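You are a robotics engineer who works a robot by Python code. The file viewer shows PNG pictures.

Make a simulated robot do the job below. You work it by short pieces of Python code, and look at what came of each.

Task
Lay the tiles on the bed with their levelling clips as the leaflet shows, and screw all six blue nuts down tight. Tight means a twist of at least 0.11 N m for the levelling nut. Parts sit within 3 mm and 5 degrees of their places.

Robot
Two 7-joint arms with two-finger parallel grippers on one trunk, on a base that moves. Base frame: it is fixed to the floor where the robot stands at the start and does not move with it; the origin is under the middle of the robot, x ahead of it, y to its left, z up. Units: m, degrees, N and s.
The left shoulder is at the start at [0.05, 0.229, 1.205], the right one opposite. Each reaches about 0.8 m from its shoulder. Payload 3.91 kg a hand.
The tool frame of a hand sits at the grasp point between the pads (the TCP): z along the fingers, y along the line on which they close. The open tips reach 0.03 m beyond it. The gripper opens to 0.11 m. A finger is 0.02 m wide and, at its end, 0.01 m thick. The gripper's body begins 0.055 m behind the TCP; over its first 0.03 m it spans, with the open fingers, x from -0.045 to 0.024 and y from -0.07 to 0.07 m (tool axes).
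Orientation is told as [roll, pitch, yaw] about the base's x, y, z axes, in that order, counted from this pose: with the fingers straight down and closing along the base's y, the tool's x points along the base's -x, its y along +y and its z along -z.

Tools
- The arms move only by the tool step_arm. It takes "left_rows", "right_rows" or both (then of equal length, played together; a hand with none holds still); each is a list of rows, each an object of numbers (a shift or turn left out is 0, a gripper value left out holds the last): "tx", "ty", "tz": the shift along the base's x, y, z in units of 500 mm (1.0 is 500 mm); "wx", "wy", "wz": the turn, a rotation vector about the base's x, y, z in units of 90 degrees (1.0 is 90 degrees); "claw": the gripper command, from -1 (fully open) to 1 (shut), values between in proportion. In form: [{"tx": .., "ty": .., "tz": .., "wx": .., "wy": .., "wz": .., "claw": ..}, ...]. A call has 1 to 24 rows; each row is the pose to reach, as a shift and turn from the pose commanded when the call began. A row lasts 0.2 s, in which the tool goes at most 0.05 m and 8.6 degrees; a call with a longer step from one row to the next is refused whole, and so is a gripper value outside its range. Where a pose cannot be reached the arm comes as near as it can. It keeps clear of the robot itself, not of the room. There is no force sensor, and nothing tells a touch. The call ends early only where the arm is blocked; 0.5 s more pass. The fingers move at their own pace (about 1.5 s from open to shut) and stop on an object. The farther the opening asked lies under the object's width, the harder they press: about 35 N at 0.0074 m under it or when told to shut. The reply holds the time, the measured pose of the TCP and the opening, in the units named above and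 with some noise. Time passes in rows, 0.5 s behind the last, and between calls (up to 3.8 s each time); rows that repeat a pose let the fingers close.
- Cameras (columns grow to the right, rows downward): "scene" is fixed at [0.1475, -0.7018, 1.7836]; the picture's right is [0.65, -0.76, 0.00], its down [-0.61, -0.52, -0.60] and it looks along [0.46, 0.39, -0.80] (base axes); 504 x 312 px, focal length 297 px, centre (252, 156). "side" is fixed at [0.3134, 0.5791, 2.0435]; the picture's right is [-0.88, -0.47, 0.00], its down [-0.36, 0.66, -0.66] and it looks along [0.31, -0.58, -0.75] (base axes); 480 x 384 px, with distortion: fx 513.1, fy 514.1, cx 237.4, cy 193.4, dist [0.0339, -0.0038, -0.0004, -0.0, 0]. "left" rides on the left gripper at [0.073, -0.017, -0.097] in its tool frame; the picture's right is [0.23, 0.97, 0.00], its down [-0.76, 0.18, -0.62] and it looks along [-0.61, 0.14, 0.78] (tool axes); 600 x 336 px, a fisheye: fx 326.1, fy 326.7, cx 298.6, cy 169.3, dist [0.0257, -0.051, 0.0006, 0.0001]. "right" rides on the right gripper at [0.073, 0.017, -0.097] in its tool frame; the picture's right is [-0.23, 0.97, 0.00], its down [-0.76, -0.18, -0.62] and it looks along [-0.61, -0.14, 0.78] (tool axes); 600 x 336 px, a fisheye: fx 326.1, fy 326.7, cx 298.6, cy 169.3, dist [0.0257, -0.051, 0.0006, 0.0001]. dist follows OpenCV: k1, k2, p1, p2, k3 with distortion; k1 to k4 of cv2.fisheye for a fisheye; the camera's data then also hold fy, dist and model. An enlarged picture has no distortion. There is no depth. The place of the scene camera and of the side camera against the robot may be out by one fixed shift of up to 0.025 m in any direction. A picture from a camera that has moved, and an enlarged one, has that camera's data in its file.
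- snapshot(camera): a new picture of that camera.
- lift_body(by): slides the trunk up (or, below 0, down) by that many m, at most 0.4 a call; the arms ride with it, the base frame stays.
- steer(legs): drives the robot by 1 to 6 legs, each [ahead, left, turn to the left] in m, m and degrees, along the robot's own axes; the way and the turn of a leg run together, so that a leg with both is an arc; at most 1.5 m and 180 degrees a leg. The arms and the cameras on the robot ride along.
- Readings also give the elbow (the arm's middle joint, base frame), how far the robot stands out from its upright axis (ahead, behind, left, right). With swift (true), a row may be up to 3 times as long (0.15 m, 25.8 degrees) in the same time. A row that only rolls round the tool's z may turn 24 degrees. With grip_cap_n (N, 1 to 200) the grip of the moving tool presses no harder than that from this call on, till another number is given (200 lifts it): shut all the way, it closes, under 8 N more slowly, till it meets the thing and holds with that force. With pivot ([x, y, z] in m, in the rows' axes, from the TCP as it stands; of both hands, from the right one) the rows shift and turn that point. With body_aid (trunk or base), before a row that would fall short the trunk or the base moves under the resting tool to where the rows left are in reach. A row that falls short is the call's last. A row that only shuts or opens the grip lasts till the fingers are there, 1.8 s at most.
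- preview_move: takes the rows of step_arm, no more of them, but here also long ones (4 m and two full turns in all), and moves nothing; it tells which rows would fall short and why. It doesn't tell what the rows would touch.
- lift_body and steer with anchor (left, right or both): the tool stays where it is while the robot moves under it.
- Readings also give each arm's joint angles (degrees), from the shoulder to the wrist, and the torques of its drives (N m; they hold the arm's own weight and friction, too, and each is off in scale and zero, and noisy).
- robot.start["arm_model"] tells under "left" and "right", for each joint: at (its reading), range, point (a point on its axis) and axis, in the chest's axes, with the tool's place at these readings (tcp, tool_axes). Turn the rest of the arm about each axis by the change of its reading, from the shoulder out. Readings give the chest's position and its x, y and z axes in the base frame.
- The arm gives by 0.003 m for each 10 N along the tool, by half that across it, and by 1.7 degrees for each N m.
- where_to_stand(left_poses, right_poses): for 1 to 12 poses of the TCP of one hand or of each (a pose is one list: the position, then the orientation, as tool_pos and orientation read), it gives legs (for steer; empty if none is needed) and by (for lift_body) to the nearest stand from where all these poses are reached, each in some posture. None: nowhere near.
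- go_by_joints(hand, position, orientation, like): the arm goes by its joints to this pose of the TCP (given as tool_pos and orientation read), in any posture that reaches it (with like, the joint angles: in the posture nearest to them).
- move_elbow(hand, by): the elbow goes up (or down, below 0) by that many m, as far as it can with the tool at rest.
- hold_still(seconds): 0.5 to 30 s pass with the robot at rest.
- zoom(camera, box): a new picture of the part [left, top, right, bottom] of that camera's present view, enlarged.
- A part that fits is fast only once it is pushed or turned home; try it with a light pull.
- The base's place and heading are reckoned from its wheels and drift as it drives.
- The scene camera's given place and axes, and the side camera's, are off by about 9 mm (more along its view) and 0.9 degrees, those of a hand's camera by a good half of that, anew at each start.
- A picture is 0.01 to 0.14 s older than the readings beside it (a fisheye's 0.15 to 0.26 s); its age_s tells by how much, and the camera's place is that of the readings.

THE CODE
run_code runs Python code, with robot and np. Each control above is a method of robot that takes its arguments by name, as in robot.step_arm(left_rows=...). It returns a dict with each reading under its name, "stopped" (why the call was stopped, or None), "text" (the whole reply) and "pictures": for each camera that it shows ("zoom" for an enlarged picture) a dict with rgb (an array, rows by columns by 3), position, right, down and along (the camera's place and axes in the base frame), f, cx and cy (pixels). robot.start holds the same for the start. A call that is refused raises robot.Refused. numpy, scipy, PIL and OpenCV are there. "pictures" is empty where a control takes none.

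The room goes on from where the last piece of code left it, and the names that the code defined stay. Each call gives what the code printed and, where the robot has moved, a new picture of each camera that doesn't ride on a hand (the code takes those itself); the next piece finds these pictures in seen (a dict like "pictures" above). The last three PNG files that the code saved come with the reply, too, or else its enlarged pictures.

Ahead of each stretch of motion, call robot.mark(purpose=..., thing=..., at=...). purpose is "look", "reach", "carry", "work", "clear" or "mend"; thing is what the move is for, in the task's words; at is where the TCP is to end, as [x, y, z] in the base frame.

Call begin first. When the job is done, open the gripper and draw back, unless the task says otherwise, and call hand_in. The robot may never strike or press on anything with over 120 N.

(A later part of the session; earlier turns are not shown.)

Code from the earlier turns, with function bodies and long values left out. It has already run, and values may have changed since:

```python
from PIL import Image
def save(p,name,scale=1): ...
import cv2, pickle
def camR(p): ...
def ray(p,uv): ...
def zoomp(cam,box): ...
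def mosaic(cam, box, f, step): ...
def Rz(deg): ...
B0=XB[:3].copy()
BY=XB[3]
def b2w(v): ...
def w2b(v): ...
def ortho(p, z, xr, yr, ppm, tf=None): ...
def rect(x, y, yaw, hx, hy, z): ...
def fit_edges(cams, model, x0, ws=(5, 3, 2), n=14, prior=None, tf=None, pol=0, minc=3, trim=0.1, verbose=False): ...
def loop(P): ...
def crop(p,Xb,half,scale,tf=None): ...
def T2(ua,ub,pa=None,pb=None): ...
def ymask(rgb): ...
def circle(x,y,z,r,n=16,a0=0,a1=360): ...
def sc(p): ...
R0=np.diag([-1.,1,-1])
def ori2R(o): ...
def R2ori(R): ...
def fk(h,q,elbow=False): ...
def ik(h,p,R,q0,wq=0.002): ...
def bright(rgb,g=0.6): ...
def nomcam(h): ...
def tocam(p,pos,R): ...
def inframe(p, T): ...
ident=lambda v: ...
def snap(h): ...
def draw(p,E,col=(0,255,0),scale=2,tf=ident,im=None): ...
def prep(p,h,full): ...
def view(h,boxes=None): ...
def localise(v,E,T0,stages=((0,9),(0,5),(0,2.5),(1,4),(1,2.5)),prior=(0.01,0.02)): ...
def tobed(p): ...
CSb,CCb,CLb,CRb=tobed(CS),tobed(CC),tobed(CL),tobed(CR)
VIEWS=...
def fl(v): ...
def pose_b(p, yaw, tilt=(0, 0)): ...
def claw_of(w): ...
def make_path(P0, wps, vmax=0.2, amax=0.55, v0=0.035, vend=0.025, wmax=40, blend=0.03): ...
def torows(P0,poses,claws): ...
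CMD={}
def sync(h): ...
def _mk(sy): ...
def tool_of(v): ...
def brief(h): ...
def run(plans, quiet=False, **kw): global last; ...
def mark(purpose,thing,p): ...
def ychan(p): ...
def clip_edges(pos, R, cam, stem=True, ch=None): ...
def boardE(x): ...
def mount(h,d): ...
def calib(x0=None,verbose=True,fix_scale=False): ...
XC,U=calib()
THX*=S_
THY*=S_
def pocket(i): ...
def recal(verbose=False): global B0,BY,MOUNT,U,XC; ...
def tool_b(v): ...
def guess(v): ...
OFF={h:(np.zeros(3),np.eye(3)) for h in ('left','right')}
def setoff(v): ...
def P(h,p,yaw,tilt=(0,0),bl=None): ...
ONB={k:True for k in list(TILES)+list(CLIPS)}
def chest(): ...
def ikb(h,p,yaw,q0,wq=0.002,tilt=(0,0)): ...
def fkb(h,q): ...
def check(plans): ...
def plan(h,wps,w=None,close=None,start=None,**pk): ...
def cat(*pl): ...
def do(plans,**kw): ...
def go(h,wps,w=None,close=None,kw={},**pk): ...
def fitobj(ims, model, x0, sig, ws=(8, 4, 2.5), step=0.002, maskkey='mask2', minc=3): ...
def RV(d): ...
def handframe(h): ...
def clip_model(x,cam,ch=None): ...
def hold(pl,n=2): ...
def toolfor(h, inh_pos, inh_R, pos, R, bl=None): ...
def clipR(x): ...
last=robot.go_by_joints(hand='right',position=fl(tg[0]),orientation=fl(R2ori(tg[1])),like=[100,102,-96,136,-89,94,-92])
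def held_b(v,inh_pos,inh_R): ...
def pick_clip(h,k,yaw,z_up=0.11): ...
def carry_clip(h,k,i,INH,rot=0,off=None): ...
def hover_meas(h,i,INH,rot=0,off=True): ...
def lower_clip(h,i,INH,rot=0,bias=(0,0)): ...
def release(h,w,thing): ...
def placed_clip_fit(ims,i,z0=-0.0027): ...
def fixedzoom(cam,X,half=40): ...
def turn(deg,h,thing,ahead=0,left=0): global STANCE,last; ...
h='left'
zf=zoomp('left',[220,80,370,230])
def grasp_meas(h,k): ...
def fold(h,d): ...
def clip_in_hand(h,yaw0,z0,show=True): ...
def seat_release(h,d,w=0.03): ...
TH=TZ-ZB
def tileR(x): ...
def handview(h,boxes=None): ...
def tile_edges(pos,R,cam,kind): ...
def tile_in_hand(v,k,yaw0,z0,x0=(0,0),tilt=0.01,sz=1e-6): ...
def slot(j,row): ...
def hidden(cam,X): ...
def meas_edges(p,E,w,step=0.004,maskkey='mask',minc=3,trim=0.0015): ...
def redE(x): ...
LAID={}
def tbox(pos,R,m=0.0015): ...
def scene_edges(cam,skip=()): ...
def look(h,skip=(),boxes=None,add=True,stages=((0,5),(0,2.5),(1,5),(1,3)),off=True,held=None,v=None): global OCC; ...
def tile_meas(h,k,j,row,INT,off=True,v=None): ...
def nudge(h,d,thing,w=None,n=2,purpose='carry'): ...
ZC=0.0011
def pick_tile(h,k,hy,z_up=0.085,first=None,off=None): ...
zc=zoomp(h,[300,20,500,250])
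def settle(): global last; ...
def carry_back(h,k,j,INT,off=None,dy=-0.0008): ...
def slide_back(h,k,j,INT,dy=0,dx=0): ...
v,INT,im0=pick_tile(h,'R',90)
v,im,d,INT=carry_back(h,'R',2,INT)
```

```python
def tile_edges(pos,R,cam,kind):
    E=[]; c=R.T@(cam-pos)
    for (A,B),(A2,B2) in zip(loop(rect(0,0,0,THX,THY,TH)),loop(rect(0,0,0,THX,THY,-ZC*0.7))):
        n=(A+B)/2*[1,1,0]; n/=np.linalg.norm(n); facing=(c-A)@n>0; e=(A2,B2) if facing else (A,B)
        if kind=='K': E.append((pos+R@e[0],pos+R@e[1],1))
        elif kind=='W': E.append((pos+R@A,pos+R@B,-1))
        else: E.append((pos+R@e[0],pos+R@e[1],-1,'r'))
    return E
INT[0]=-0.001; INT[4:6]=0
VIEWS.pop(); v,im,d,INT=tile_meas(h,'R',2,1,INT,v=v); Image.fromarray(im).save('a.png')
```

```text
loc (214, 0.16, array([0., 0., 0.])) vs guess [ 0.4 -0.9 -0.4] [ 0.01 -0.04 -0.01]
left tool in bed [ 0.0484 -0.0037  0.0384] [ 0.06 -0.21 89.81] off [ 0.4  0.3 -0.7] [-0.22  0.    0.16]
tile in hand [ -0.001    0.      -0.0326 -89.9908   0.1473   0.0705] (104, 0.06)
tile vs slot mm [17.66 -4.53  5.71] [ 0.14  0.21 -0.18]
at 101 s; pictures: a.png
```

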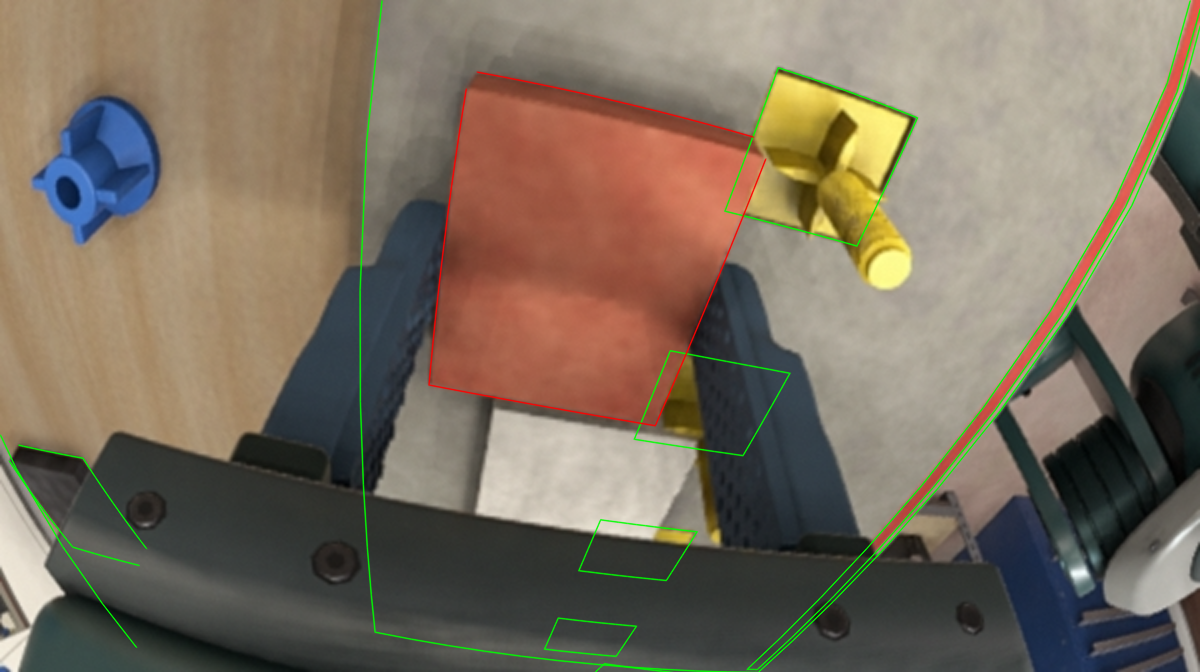

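```python
INT[4:6]*=0.3
v,im,d,x=slide_back(h,'R',2,INT,dy=0.0,dx=-0.0002); Image.fromarray(im).save('a.png')
if np.abs(d[:2]).max()<0.0013:
    release(h,0.067,'tile'); LAID['b2']=np.r_[slot(2,1)[:2],0]
    v,INT,im0=pick_tile(h,'W2',90)
    v,im,d,INT=carry_back(h,'W2',3,INT); Image.fromarray(np.vstack([im0,im])).save('b.png')
```

```text
t=102.4 left err=[ 0.2  0.9 -0.1] w=0.0575 q=[73.5, 62.5, -84.8, 121.7, -101.5, 86.0, 5.2] t7=-0.05 chest=1.2023
loc (226, 0.14, array([0., 0., 0.])) vs guess [ 0.1 -0.9  0.1] [-0.16 -0.02 -0.14]
tile in hand [ -0.001    0.      -0.0326 -90.027    0.0664   0.144 ] (84, 0.06)
tile vs slot mm [0.68 0.33 0.99] [-0.06  0.05  0.28]
t=107.9 left err=[ 1.9  2.7 -0.7] w=0.0573 q=[79.3, 17.9, -85.7, 47.1, -98.2, 84.0, -93.5] t7=-0.09 chest=1.203
loc (97, 0.06, array([0.    , 0.0001, 0.0001])) vs guess [ 0.8 -0.6  1. ] [-0.07 -0.07  0.02]
left tool in bed [ 0.1857 -0.1969  0.0147] [ 0.05  0.09 21.53] off [-1.3 -1.   0.6] [-0.04 -0.09 -0.02]
tool-tile [1.0047 1.3178] tips over board 0.0018612718263504961
tile in hand [ -0.0014  -0.      -0.0319 -89.8929  -0.0005  -0.5201] (110, 0.17)
t=110.9 left err=[ 0.4  1.4 -0.6] w=0.0573 q=[74.8, 47.4, -83.4, 107.5, -100.8, 88.8, 5.1] t7=-0.09 chest=1.203
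loc (215, 0.21, array([0.    , 0.0001, 0.    ])) vs guess [ 0.  -0.5  0.1] [ 0.02  0.   -0.06]
left tool in bed [ 0.0491 -0.0781  0.0369] [ 0.38 -0.08 89.75] off [-0.2  0.6 -0. ] [-0.19 -0.34  0.14]
tile in hand [ -0.0016   0.      -0.0315 -89.9279  -0.0698  -0.3059] (100, 0.09)
tile vs slot mm [18.11 -1.47  5.33] [ 0.39  0.31 -0.17]
at 112 s; pictures: scene, side, a.png, b.png
```

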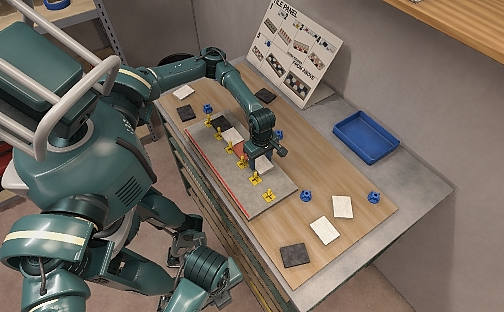

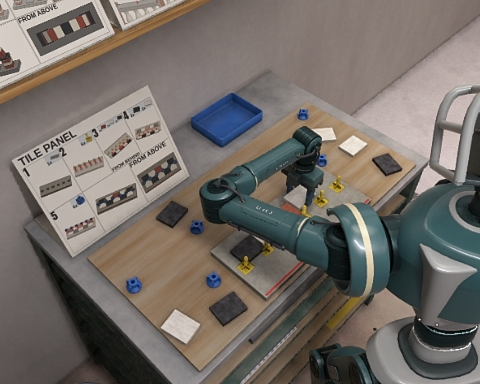

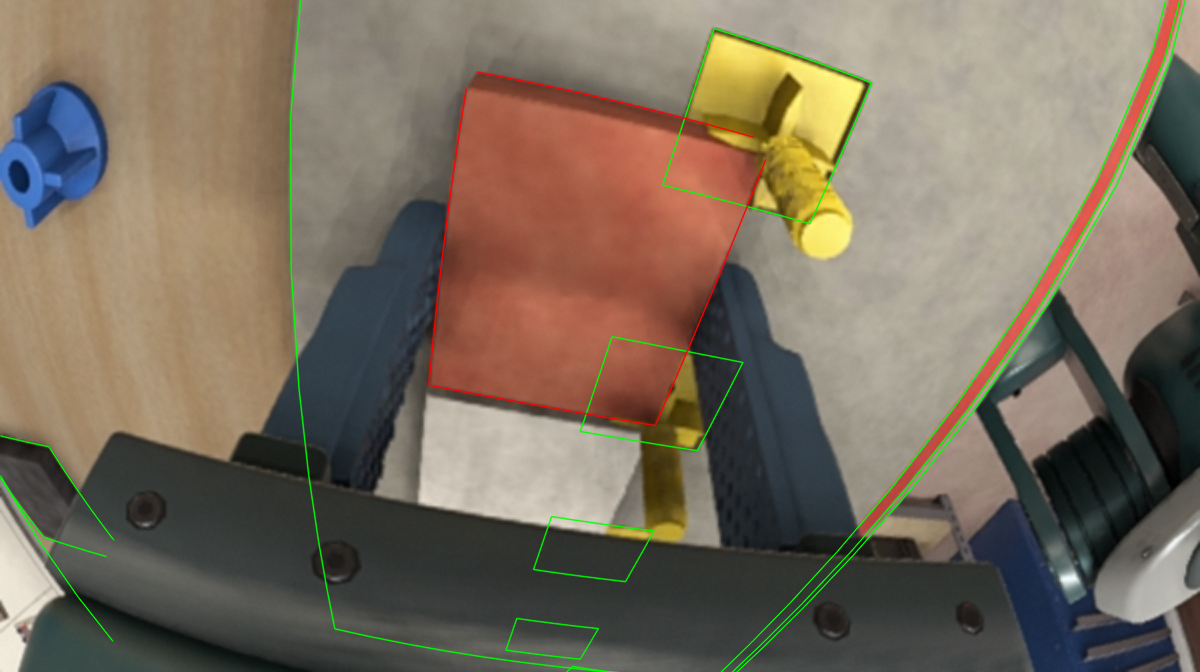

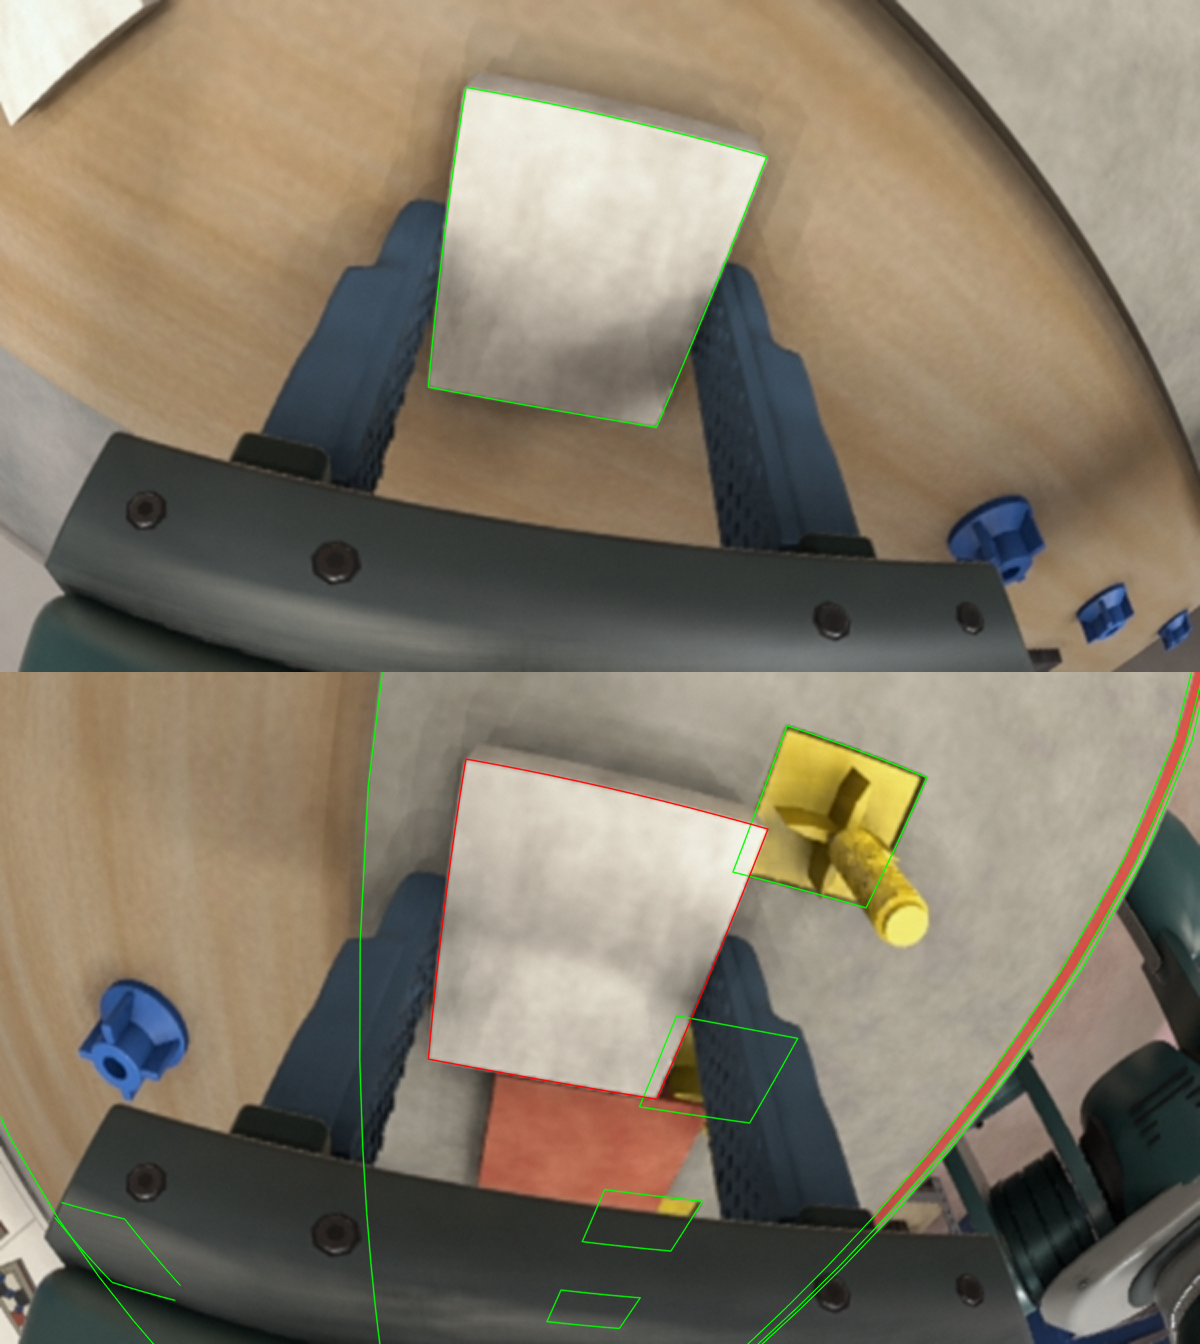

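```python
INT[4:6]*=0.3
v,im,d,x=slide_back(h,'W2',3,INT,dy=0.0,dx=-0.0004); Image.fromarray(im).save('a.png')
if np.abs(d[:2]).max()<0.0013:
    release(h,0.067,'tile'); LAID['b3']=np.r_[slot(3,1)[:2],0]
    v,INT,im0=pick_tile(h,'K2',90,off=(np.array([-0.001,-0.001,0]),np.eye(3)))
    v,im,d,INT=carry_back(h,'K2',4,INT); Image.fromarray(np.vstack([im0,im])).save('b.png')
```

```text
t=113.0 left err=[ 0.1 -0.5 -0.4] w=0.0573 q=[74.1, 47.3, -83.9, 111.2, -102.3, 88.8, 9.4] t7=-0.08 chest=1.203
loc (203, 0.18, array([0., 0., 0.])) vs guess [ 0.3 -0.7  0.2] [-0.18 -0.03 -0.01]
tile in hand [ -0.0016  -0.      -0.0315 -89.9656  -0.2262  -0.2827] (85, 0.11)
tile vs slot mm [0.02 0.01 1.36] [ 0.44 -0.43  0.26]
t=118.4 left err=[ 1.7  0.2 -1.4] w=0.0573 q=[68.8, 71.0, -77.5, 67.1, -93.4, 80.6, -46.9] t7=-0.03 chest=1.2043
loc (123, 0.12, array([0.0001, 0.0001, 0.0001])) vs guess [-0.7  1.4 -0.7] [-0.15  0.09  0.12]
left tool in bed [0.2771 0.208  0.0141] [  0.2   -0.22 101.88] off [-1.  -1.5  1.3] [-0.24 -0.18 -0.02]
tool-tile [-0.1451  0.5031] tips over board 0.0012363201385952836
tile in hand [ -0.0003  -0.0003  -0.0312 -89.713    0.0072   1.0392] (91, 0.3)
t=121.8 left err=[ 1.6 -0.5 -1.2] w=0.0573 q=[76.9, 32.6, -84.4, 92.9, -100.9, 89.4, 5.3] t7=-0.09 chest=1.2031
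loc (193, 0.17, array([0., 0., 0.])) vs guess [ 0.2 -0.6 -0.7] [-0.12 -0.06 -0.01]
left tool in bed [ 0.0503 -0.1577  0.0356] [ 0.18 -0.35 89.76] off [-1.5  1.3  0.6] [-0.38 -0.07 -0.04]
tile in hand [  0.0001   0.      -0.032  -89.8957   0.0451   0.256 ] (97, 0.08)
tile vs slot mm [19.44 -0.99  3.68] [ 0.09  0.22 -0.14]
at 122 s; pictures: scene, side, a.png, b.png
```

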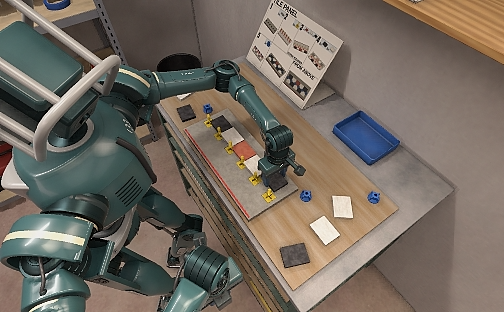

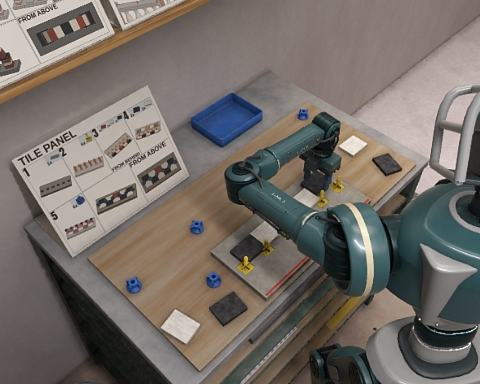

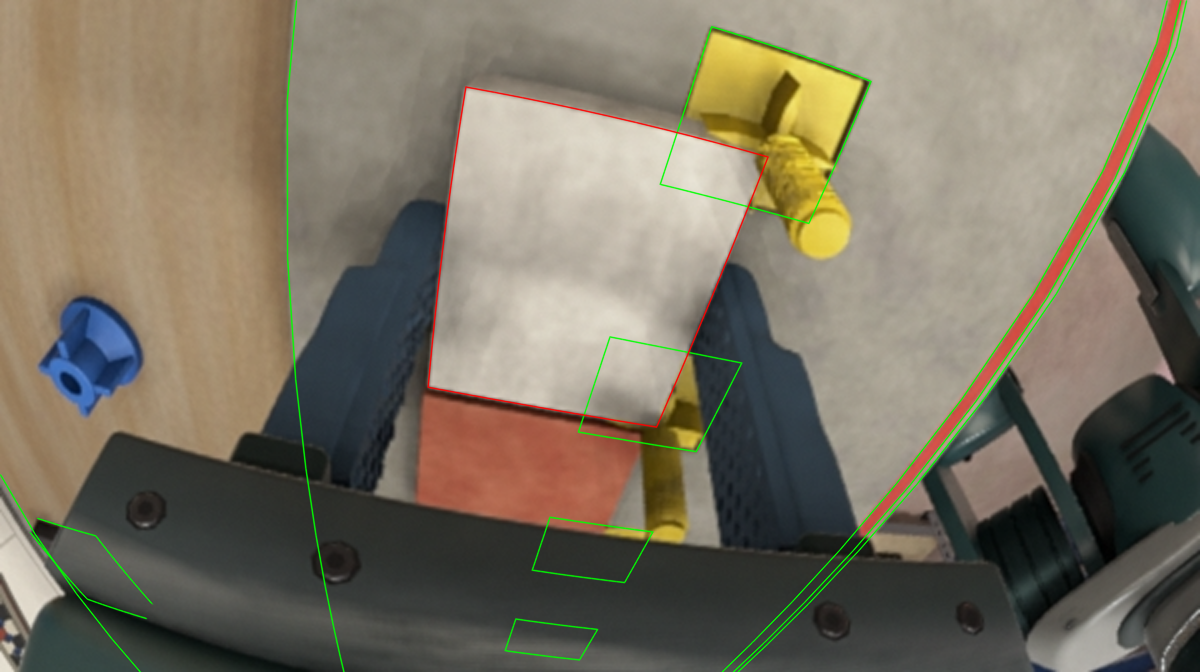

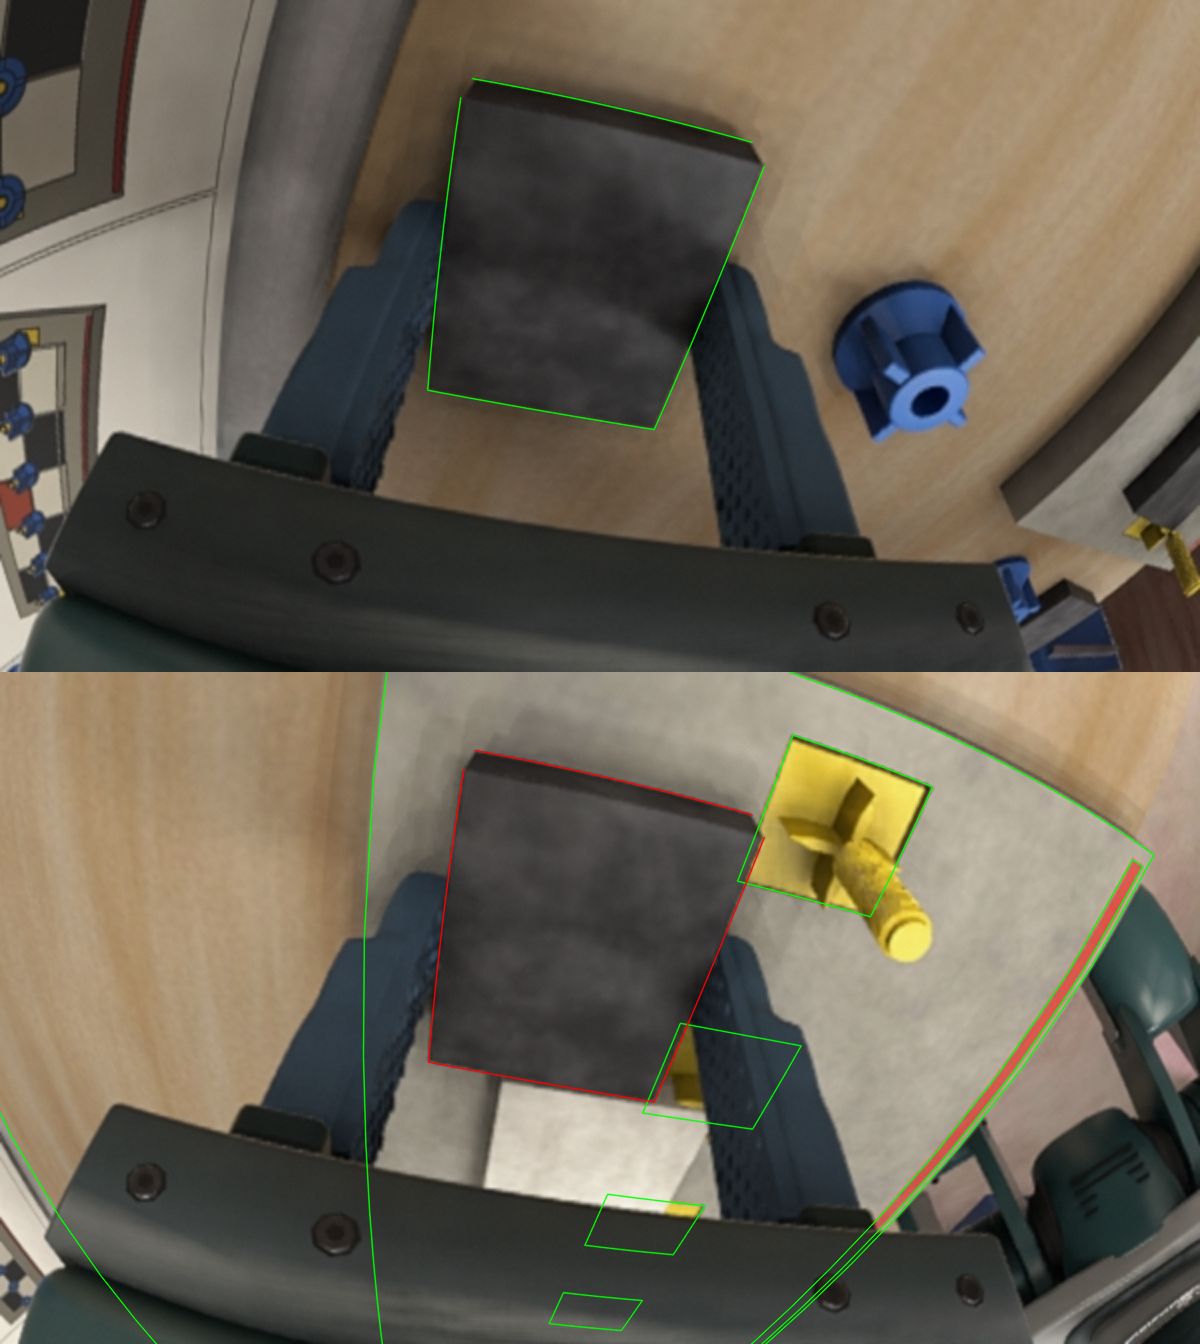

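```python
INT[4:6]*=0.3
v,im,d,x=slide_back(h,'K2',4,INT,dy=0.0,dx=-0.0004); Image.fromarray(im).save('a.png')
assert np.abs(d[:2]).max()<0.0013
release(h,0.067,'tile'); LAID['b4']=np.r_[slot(4,1)[:2],0]
tg=(CMD[h][0]+[0,0,0.11],CMD[h][1]); mark('clear','tile',tg[0]); go(h,[tg],w=lambda s:0.076 if s>0.4 else None)
recal()
turn(35.5,'left','tiles of the front row'); settle()
v=look('left',stages=((0,12),(0,8),(0,4),(1,5),(1,3)),off=False)
vr=look('right',stages=((0,12),(0,8),(0,4),(1,5),(1,3)),off=False)
Image.fromarray(np.vstack([draw(inframe(v['full'],v['Tb']),v['E']),draw(inframe(vr['full'],vr['Tb']),vr['E'])])).save('b.png')
```

```text
t=123.8 left err=[ 1.2  1.4 -0.6] w=0.0573 q=[76.3, 32.7, -84.8, 97.1, -101.9, 89.3, 9.3] t7=-0.06 chest=1.2031
loc (194, 0.1, array([0., 0., 0.])) vs guess [-0.6 -0.7  0.1] [ 0.03 -0.06  0.06]
tile in hand [  0.0002   0.0001  -0.0319 -89.8157   0.0763  -0.1978] (79, 0.19)
tile vs slot mm [-0.78  0.5   1.41] [ 0.26 -0.15 -0.04]
t=126.3 left err=[ 1.2 -1.1  0.1] w=0.0763 q=[86.3, 32.3, -78.1, 97.8, -91.9, 100.4, 10.5] t7=-0.15 chest=1.2031
None [0.2047, -0.1286, -15.9] [0.2085, -0.1306, 1.2031]
loc (439, 0.14, array([0.0001, 0.0001, 0.    ])) vs guess [ 2.4 -5.5 -0. ] [ 0.02  0.09 -0.53]
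loc (304, 0.11, array([0.    , 0.    , 0.0001])) vs guess [-3.6 -3.8 -0. ] [ 0.06 -0.19 -0.59]
at 129 s; pictures: scene, side, a.png, b.png
```

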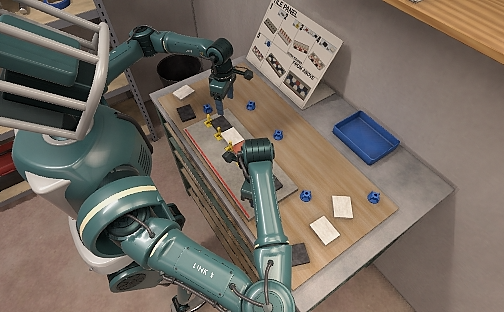

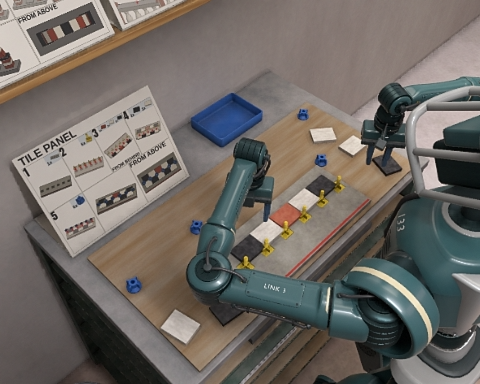

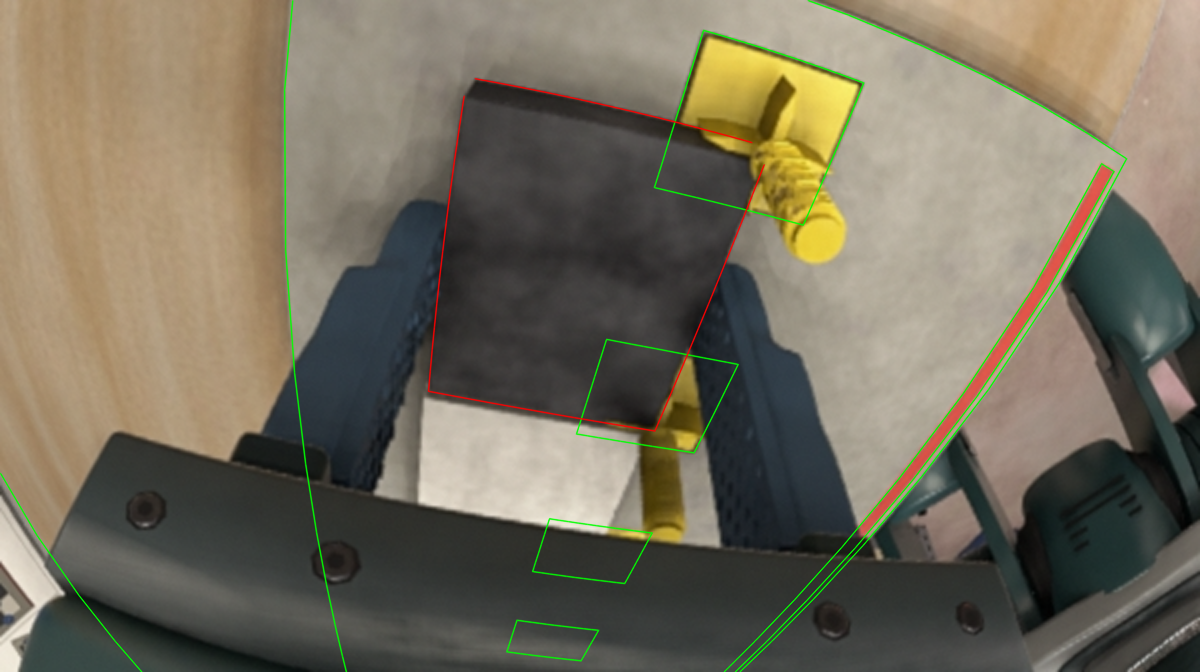

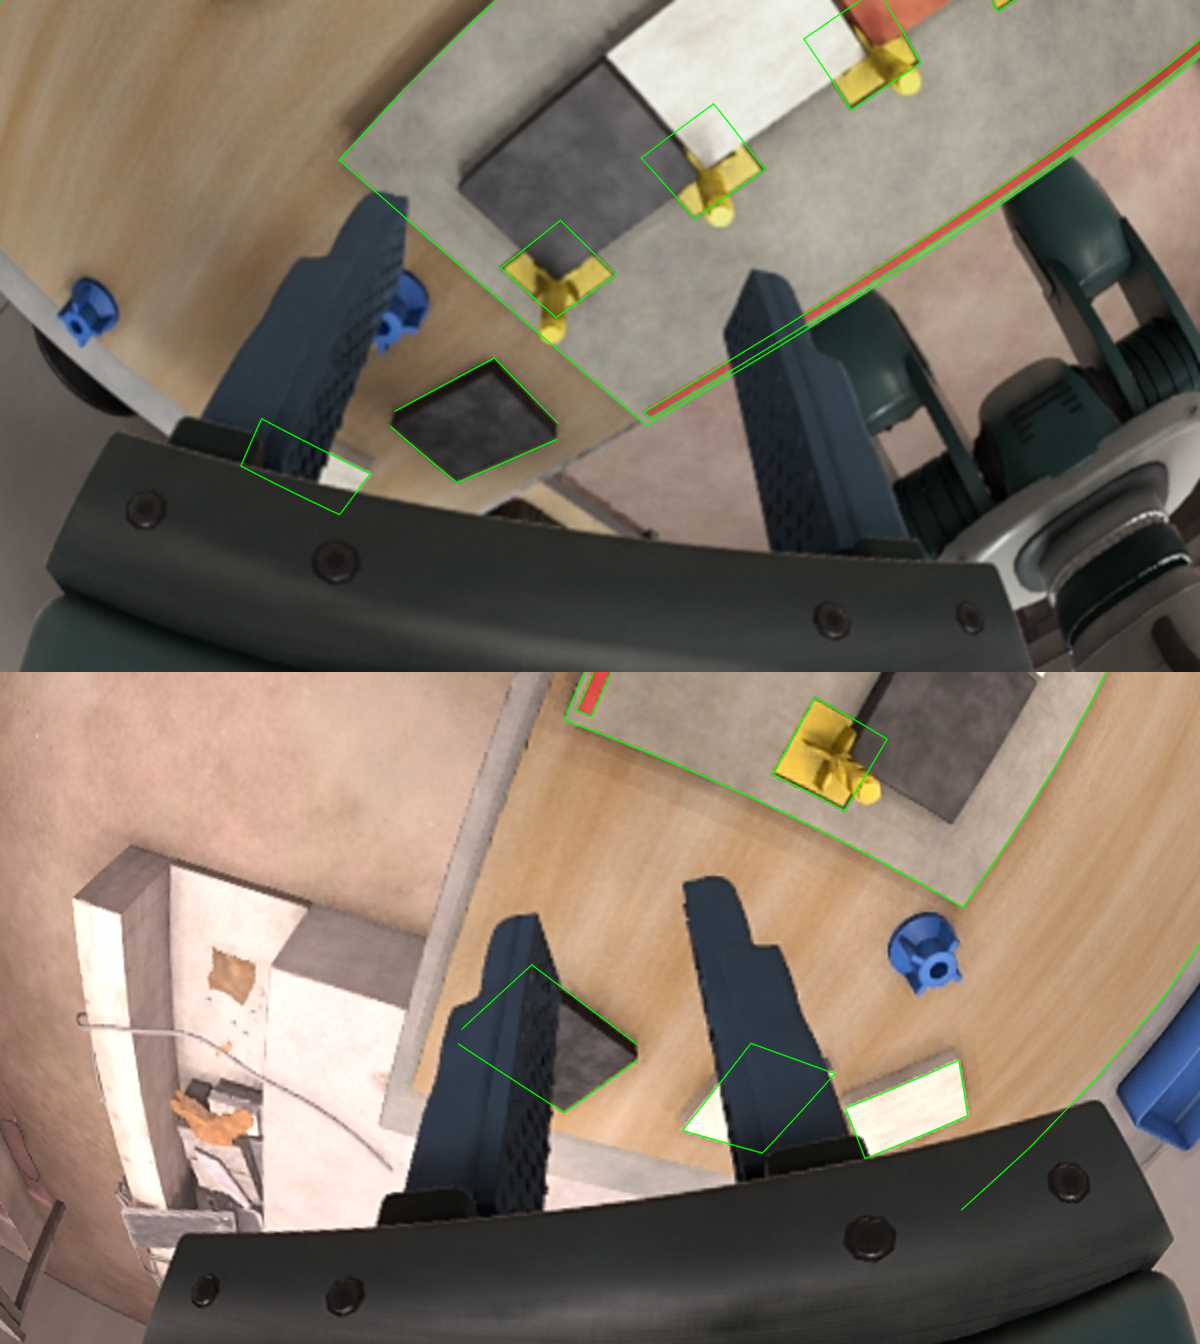

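```python
recal(); print(B0,BY,U['left'],U['right'],U['s'])
for vv in (v,vr):
    setoff(vv); hh=vv['h']; p,R=tool_b(vv); CMD[hh]=(b2w(p),Rz(BY)@R); OFF[hh]=(np.zeros(3),np.eye(3))
def bedmosaic(cam):
    base=CSb if cam=='side' else CCb
    m=mosaic(cam,[215,160,375,295],3080,(80,64)) if cam=='side' else mosaic(cam,[180,105,300,220],1780,(84,52))
    m['f32']=m['rgb'].astype(np.float32); return inframe(m,(base['position'],camR(base)))
ms=bedmosaic('side')
def grid(z=0.012):
    return [e for r_ in (1,-1) for j in range(5) for e in loop(rect(*slot(j,r_)[:2],0,THX,THY,z))]
def topview(m,z,E,ppm=3000,xr=(-0.11,0.11),yr=(-0.24,0.24)):
    im=ortho(m,z,xr,yr,ppm,tf=ident).copy()
    for e in E:
        pts=np.array([[(yr[1]-q[1])*ppm-0.5,(xr[1]-q[0])*ppm-0.5] for q in e[:2]]); cv2.polylines(im,[(pts*16).astype(np.int32)],False,(0,255,0),1,cv2.LINE_AA,4)
    return im
Image.fromarray(topview(ms,0.012,grid())).save('a.png')
```

```text
[ 0.6036 -0.2623  0.9094] -15.904718771751455 [ 0.0047  0.0033  0.0032  0.0018 -0.0009 -0.0087] [ 0.0014 -0.0039  0.0052  0.0023  0.0035  0.0037] 0.9979548158413003
left tool in bed [0.0479 0.1373 0.144 ] [ -0.06  -0.11 125.39] off [-1.5 -2.5 -0.7] [-0.32 -0.25 -0.04]
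right tool in bed [-0.0777 -0.2359  0.1529] [  0.08  -0.41 -54.4 ] off [-0.3  0.2  0.2] [ 0.1   0.02 -0.35]
at 129 s; pictures: a.png
```

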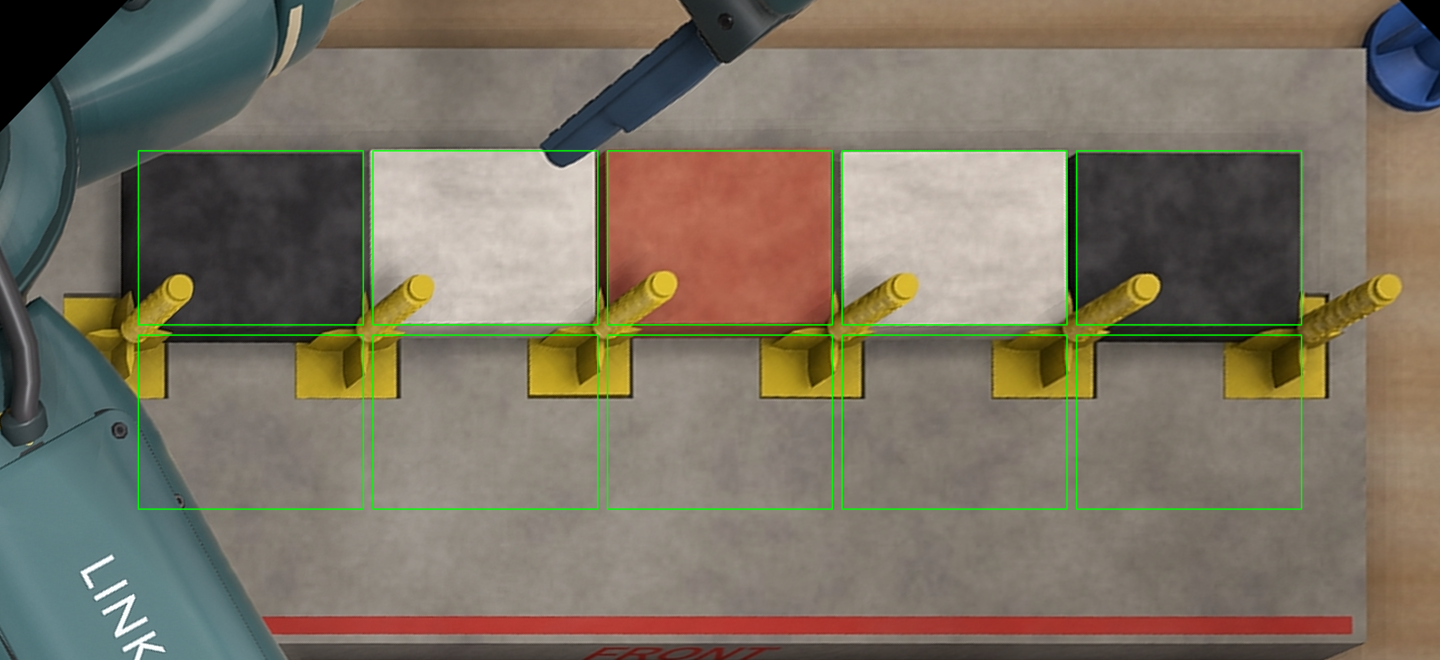

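```python
XF=-0.0148   # set-down offset of a front tile
def carry_front(h,k,j,INT,off=None,dy=0.0,via=None):
    ONB[k]=False; OFF[h]=off or (np.zeros(3),np.eye(3)); ip,iR=INT[:3],tileR(INT); s=slot(j,-1); I=np.eye(3)
    up=(CMD[h][0]+[0,0,0.082],CMD[h][1],0.035)
    a=plan(h,[up,toolfor(h,ip,iR,s+[XF-0.016,dy,0.064],I,bl=0.03),toolfor(h,ip,iR,s+[XF-0.002,dy,0.005],I)],vend=0.012)
    mark('carry','tile',b2w(s+[XF,0,0.032])); do({h:a}); settle()
    return tile_meas(h,k,j,-1,INT)
h='left'
v,INT,im0=pick_tile(h,'W0',90,first=[P(h,[0.02,0.30,0.13],60,bl=0.05)])
v,im,d,INT=carry_front(h,'W0',0,INT); Image.fromarray(np.vstack([im0,im])).save('b.png')
```

```text
t=134.1 left err=[-1.2  1.5  0.4] w=0.0574 q=[67.9, 75.1, -80.1, 102.3, -97.9, 80.0, -140.5] t7=-0.09 chest=1.2032
loc (41, 0.07, array([0.0001, 0.0001, 0.0001])) vs guess [-0.4  1.5  0.9] [0.06 0.18 0.06]
left tool in bed [-0.0045  0.4234  0.0159] [-0.09  0.17 12.05] off [ 2.3 -2.7 -0.6] [ 0.07 -0.18 -0.03]
tool-tile [-2.9594  1.9184] tips over board 0.003076003063095658
tile in hand [  0.0022   0.0001  -0.0331 -89.9589   0.0065  -0.355 ] (105, 0.37)
t=137.6 left err=[ 0.7  0.4 -0.4] w=0.0574 q=[73.4, 42.7, -84.4, 120.4, -103.5, 91.1, -13.4] t7=-0.1 chest=1.2027
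loc (174, 0.19, array([0., 0., 0.])) vs guess [-1.2  1.1  0.7] [-0.17 -0.    0.07]
left tool in bed [-0.0487  0.155   0.0375] [-0.09  0.14 90.1 ] off [ 1.  -1.1  0.6] [ 0.16  0.05 -0.14]
tile in hand [  0.0019   0.0001  -0.0328 -89.851    0.3076  -0.1288] (88, 0.07)
tile vs slot mm [-17.95   0.52   4.75] [-0.02  0.22  0.25]
at 138 s; pictures: scene, side, b.png
```

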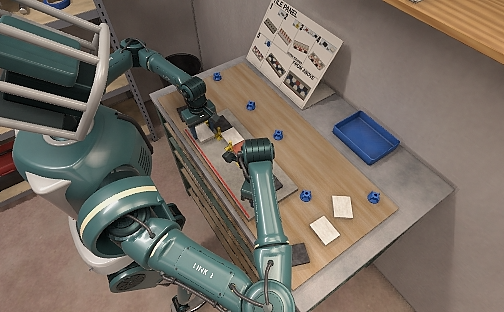

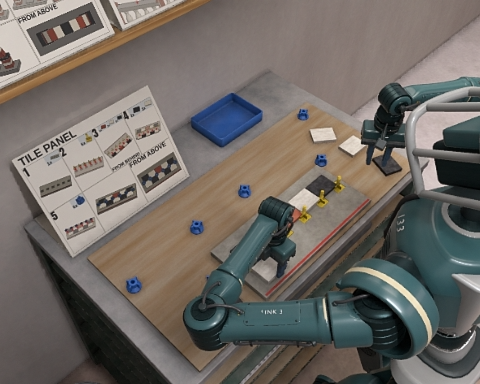

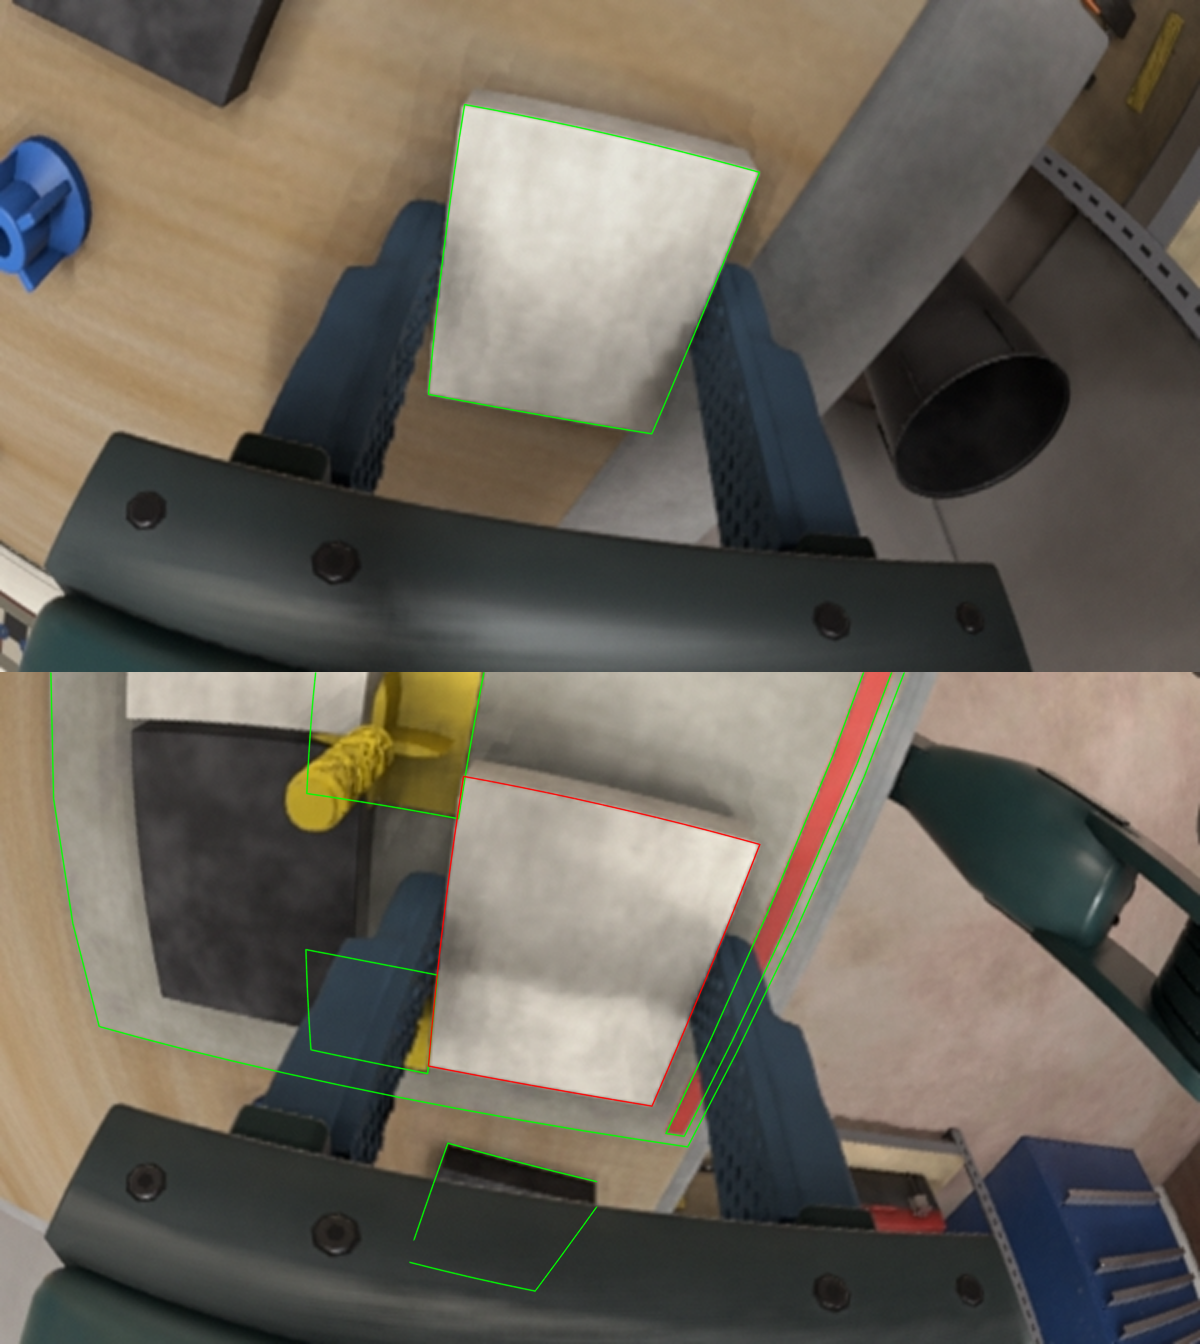

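```python
q=inframe(zf,MOUNT['left'])
for u in [(212,182),(165,170),(110,161),(75,178),(35,250),(10,355),(657,277),(700,284),(755,297),(785,335),(805,420),(818,513),(890,548)]:
    dd=ray(q,np.array(u)/1.5)[0]; X=q['position']+dd*(0.009-q['position'][0])/dd[0]; print(u,'thick',round((abs(X[1])-0.0161)*1000,1),'above tip',round((0.03-X[2])*1000,1))
```

```text
(212, 182) thick 0.9 above tip -0.8
(165, 170) thick 4.5 above tip -1.1
(110, 161) thick 8.4 above tip -0.7
(75, 178) thick 10.4 above tip 2.8
(35, 250) thick 11.3 above tip 13.4
(10, 355) thick 10.6 above tip 26.0
(657, 277) thick 1.2 above tip -1.0
(700, 284) thick 4.7 above tip -1.3
(755, 297) thick 9.1 above tip -1.1
(785, 335) thick 10.9 above tip 3.6
(805, 420) thick 10.9 above tip 14.8
(818, 513) thick 10.2 above tip 25.7
(890, 548) thick 14.9 above tip 28.0
at 138 s; pictures: none, as the robot has not moved
```

```python
WP=0.064; TILT=10
def tip_pose(h,hy,tip,th,bl=None):
    # pose with the front finger's inner tip edge at tip (bed axes), leaned by th degrees
    Rt=RV([0,-th,0]); return P(h,np.array(tip)-Rt@np.array([-WP/2,0,-0.03]),hy,tilt=(0,-th),bl=bl)
def set_push(h,k,j,INT,hy,dy=0.0,dx=0.0003):
    ip,iR=INT[:3],tileR(INT); s=slot(j,-1)+[0,dy,0]; I=np.eye(3)
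    a=plan(h,[toolfor(h,ip,iR,s+[XF,0,ZC-0.0002],I)],vmax=0.02,v0=0.015,vend=0.008)
    a=cat(a,([a[0][-1]]*2,[None,WP]))
    mark('carry','tile',a[0][-1][0]); do({h:a},quiet=True)
    x0=s[0]+XF-WP/2; x1=s[0]-THX+dx
    b=plan(h,[tip_pose(h,hy,[x0,s[1],0.0055],TILT,bl=0.0015),tip_pose(h,hy,[x1,s[1],0.0055],TILT)],vmax=0.025,v0=0.02,vend=0.008)
    mark('work','tile',b[0][-1][0]); do({h:b}); settle()
    return laid_meas(h,k,j)
def laid_meas(h,k,j):
    LAID[f'f{j}']=np.r_[slot(j,-1)[:2],0]
    v=look(h,off=False); f=inframe(v['full'],v['Tb']); ims=[inframe(z,v['Tb']) for z in v['zs']]
    m=lambda x:tile_edges(np.array([x[0],x[1],ZC]),Rz(x[2]),f['position'],k[0])
    x,n=fitobj([f],m,LAID[f'f{j}'],[0.003,0.002,2],ws=(5,3),maskkey='mask',step=0.003); x,n=fitobj(ims,m,x,[0.003,0.002,2],ws=(5,3),maskkey='mask')
    d=x[:2]-slot(j,-1)[:2]; p,R=tool_b(v); tip=p+(R@R0.T@Rz(-R2ori(R)[2]))@np.array([-WP/2,0,-0.03])
    print('laid tile vs slot mm',(d*1000).round(2),round(x[2],2),n,'tip',(1000*(tip-slot(j,-1)+[THX,0,0])).round(1))
    return v,draw(f,m(x),col=(255,0,0),im=draw(f,v['E'])),d
INT[4:6]*=0.3
v,im,d=set_push(h,'W0',0,INT,90,dy=0.0001); Image.fromarray(im).save('a.png')
zc=zoomp(h,[100,20,330,250]); save(zc,'b.png',1.6)
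```

```text
t=140.7 left err=[-0.5 -0.4 -1.6] w=0.0639 q=[73.6, 43.7, -85.4, 123.9, -113.3, 89.2, -10.4] t7=-0.15 chest=1.2027
loc (204, 0.17, array([0., 0., 0.])) vs guess [-0.6  0.2  0.5] [-0.2   0.06  0.16]
laid tile vs slot mm [-0.18 -0.29] 0.29 (100, 0.15) tip [-0.1 -1.5  5.7]
at 141 s; pictures: scene, side, a.png, b.png
```

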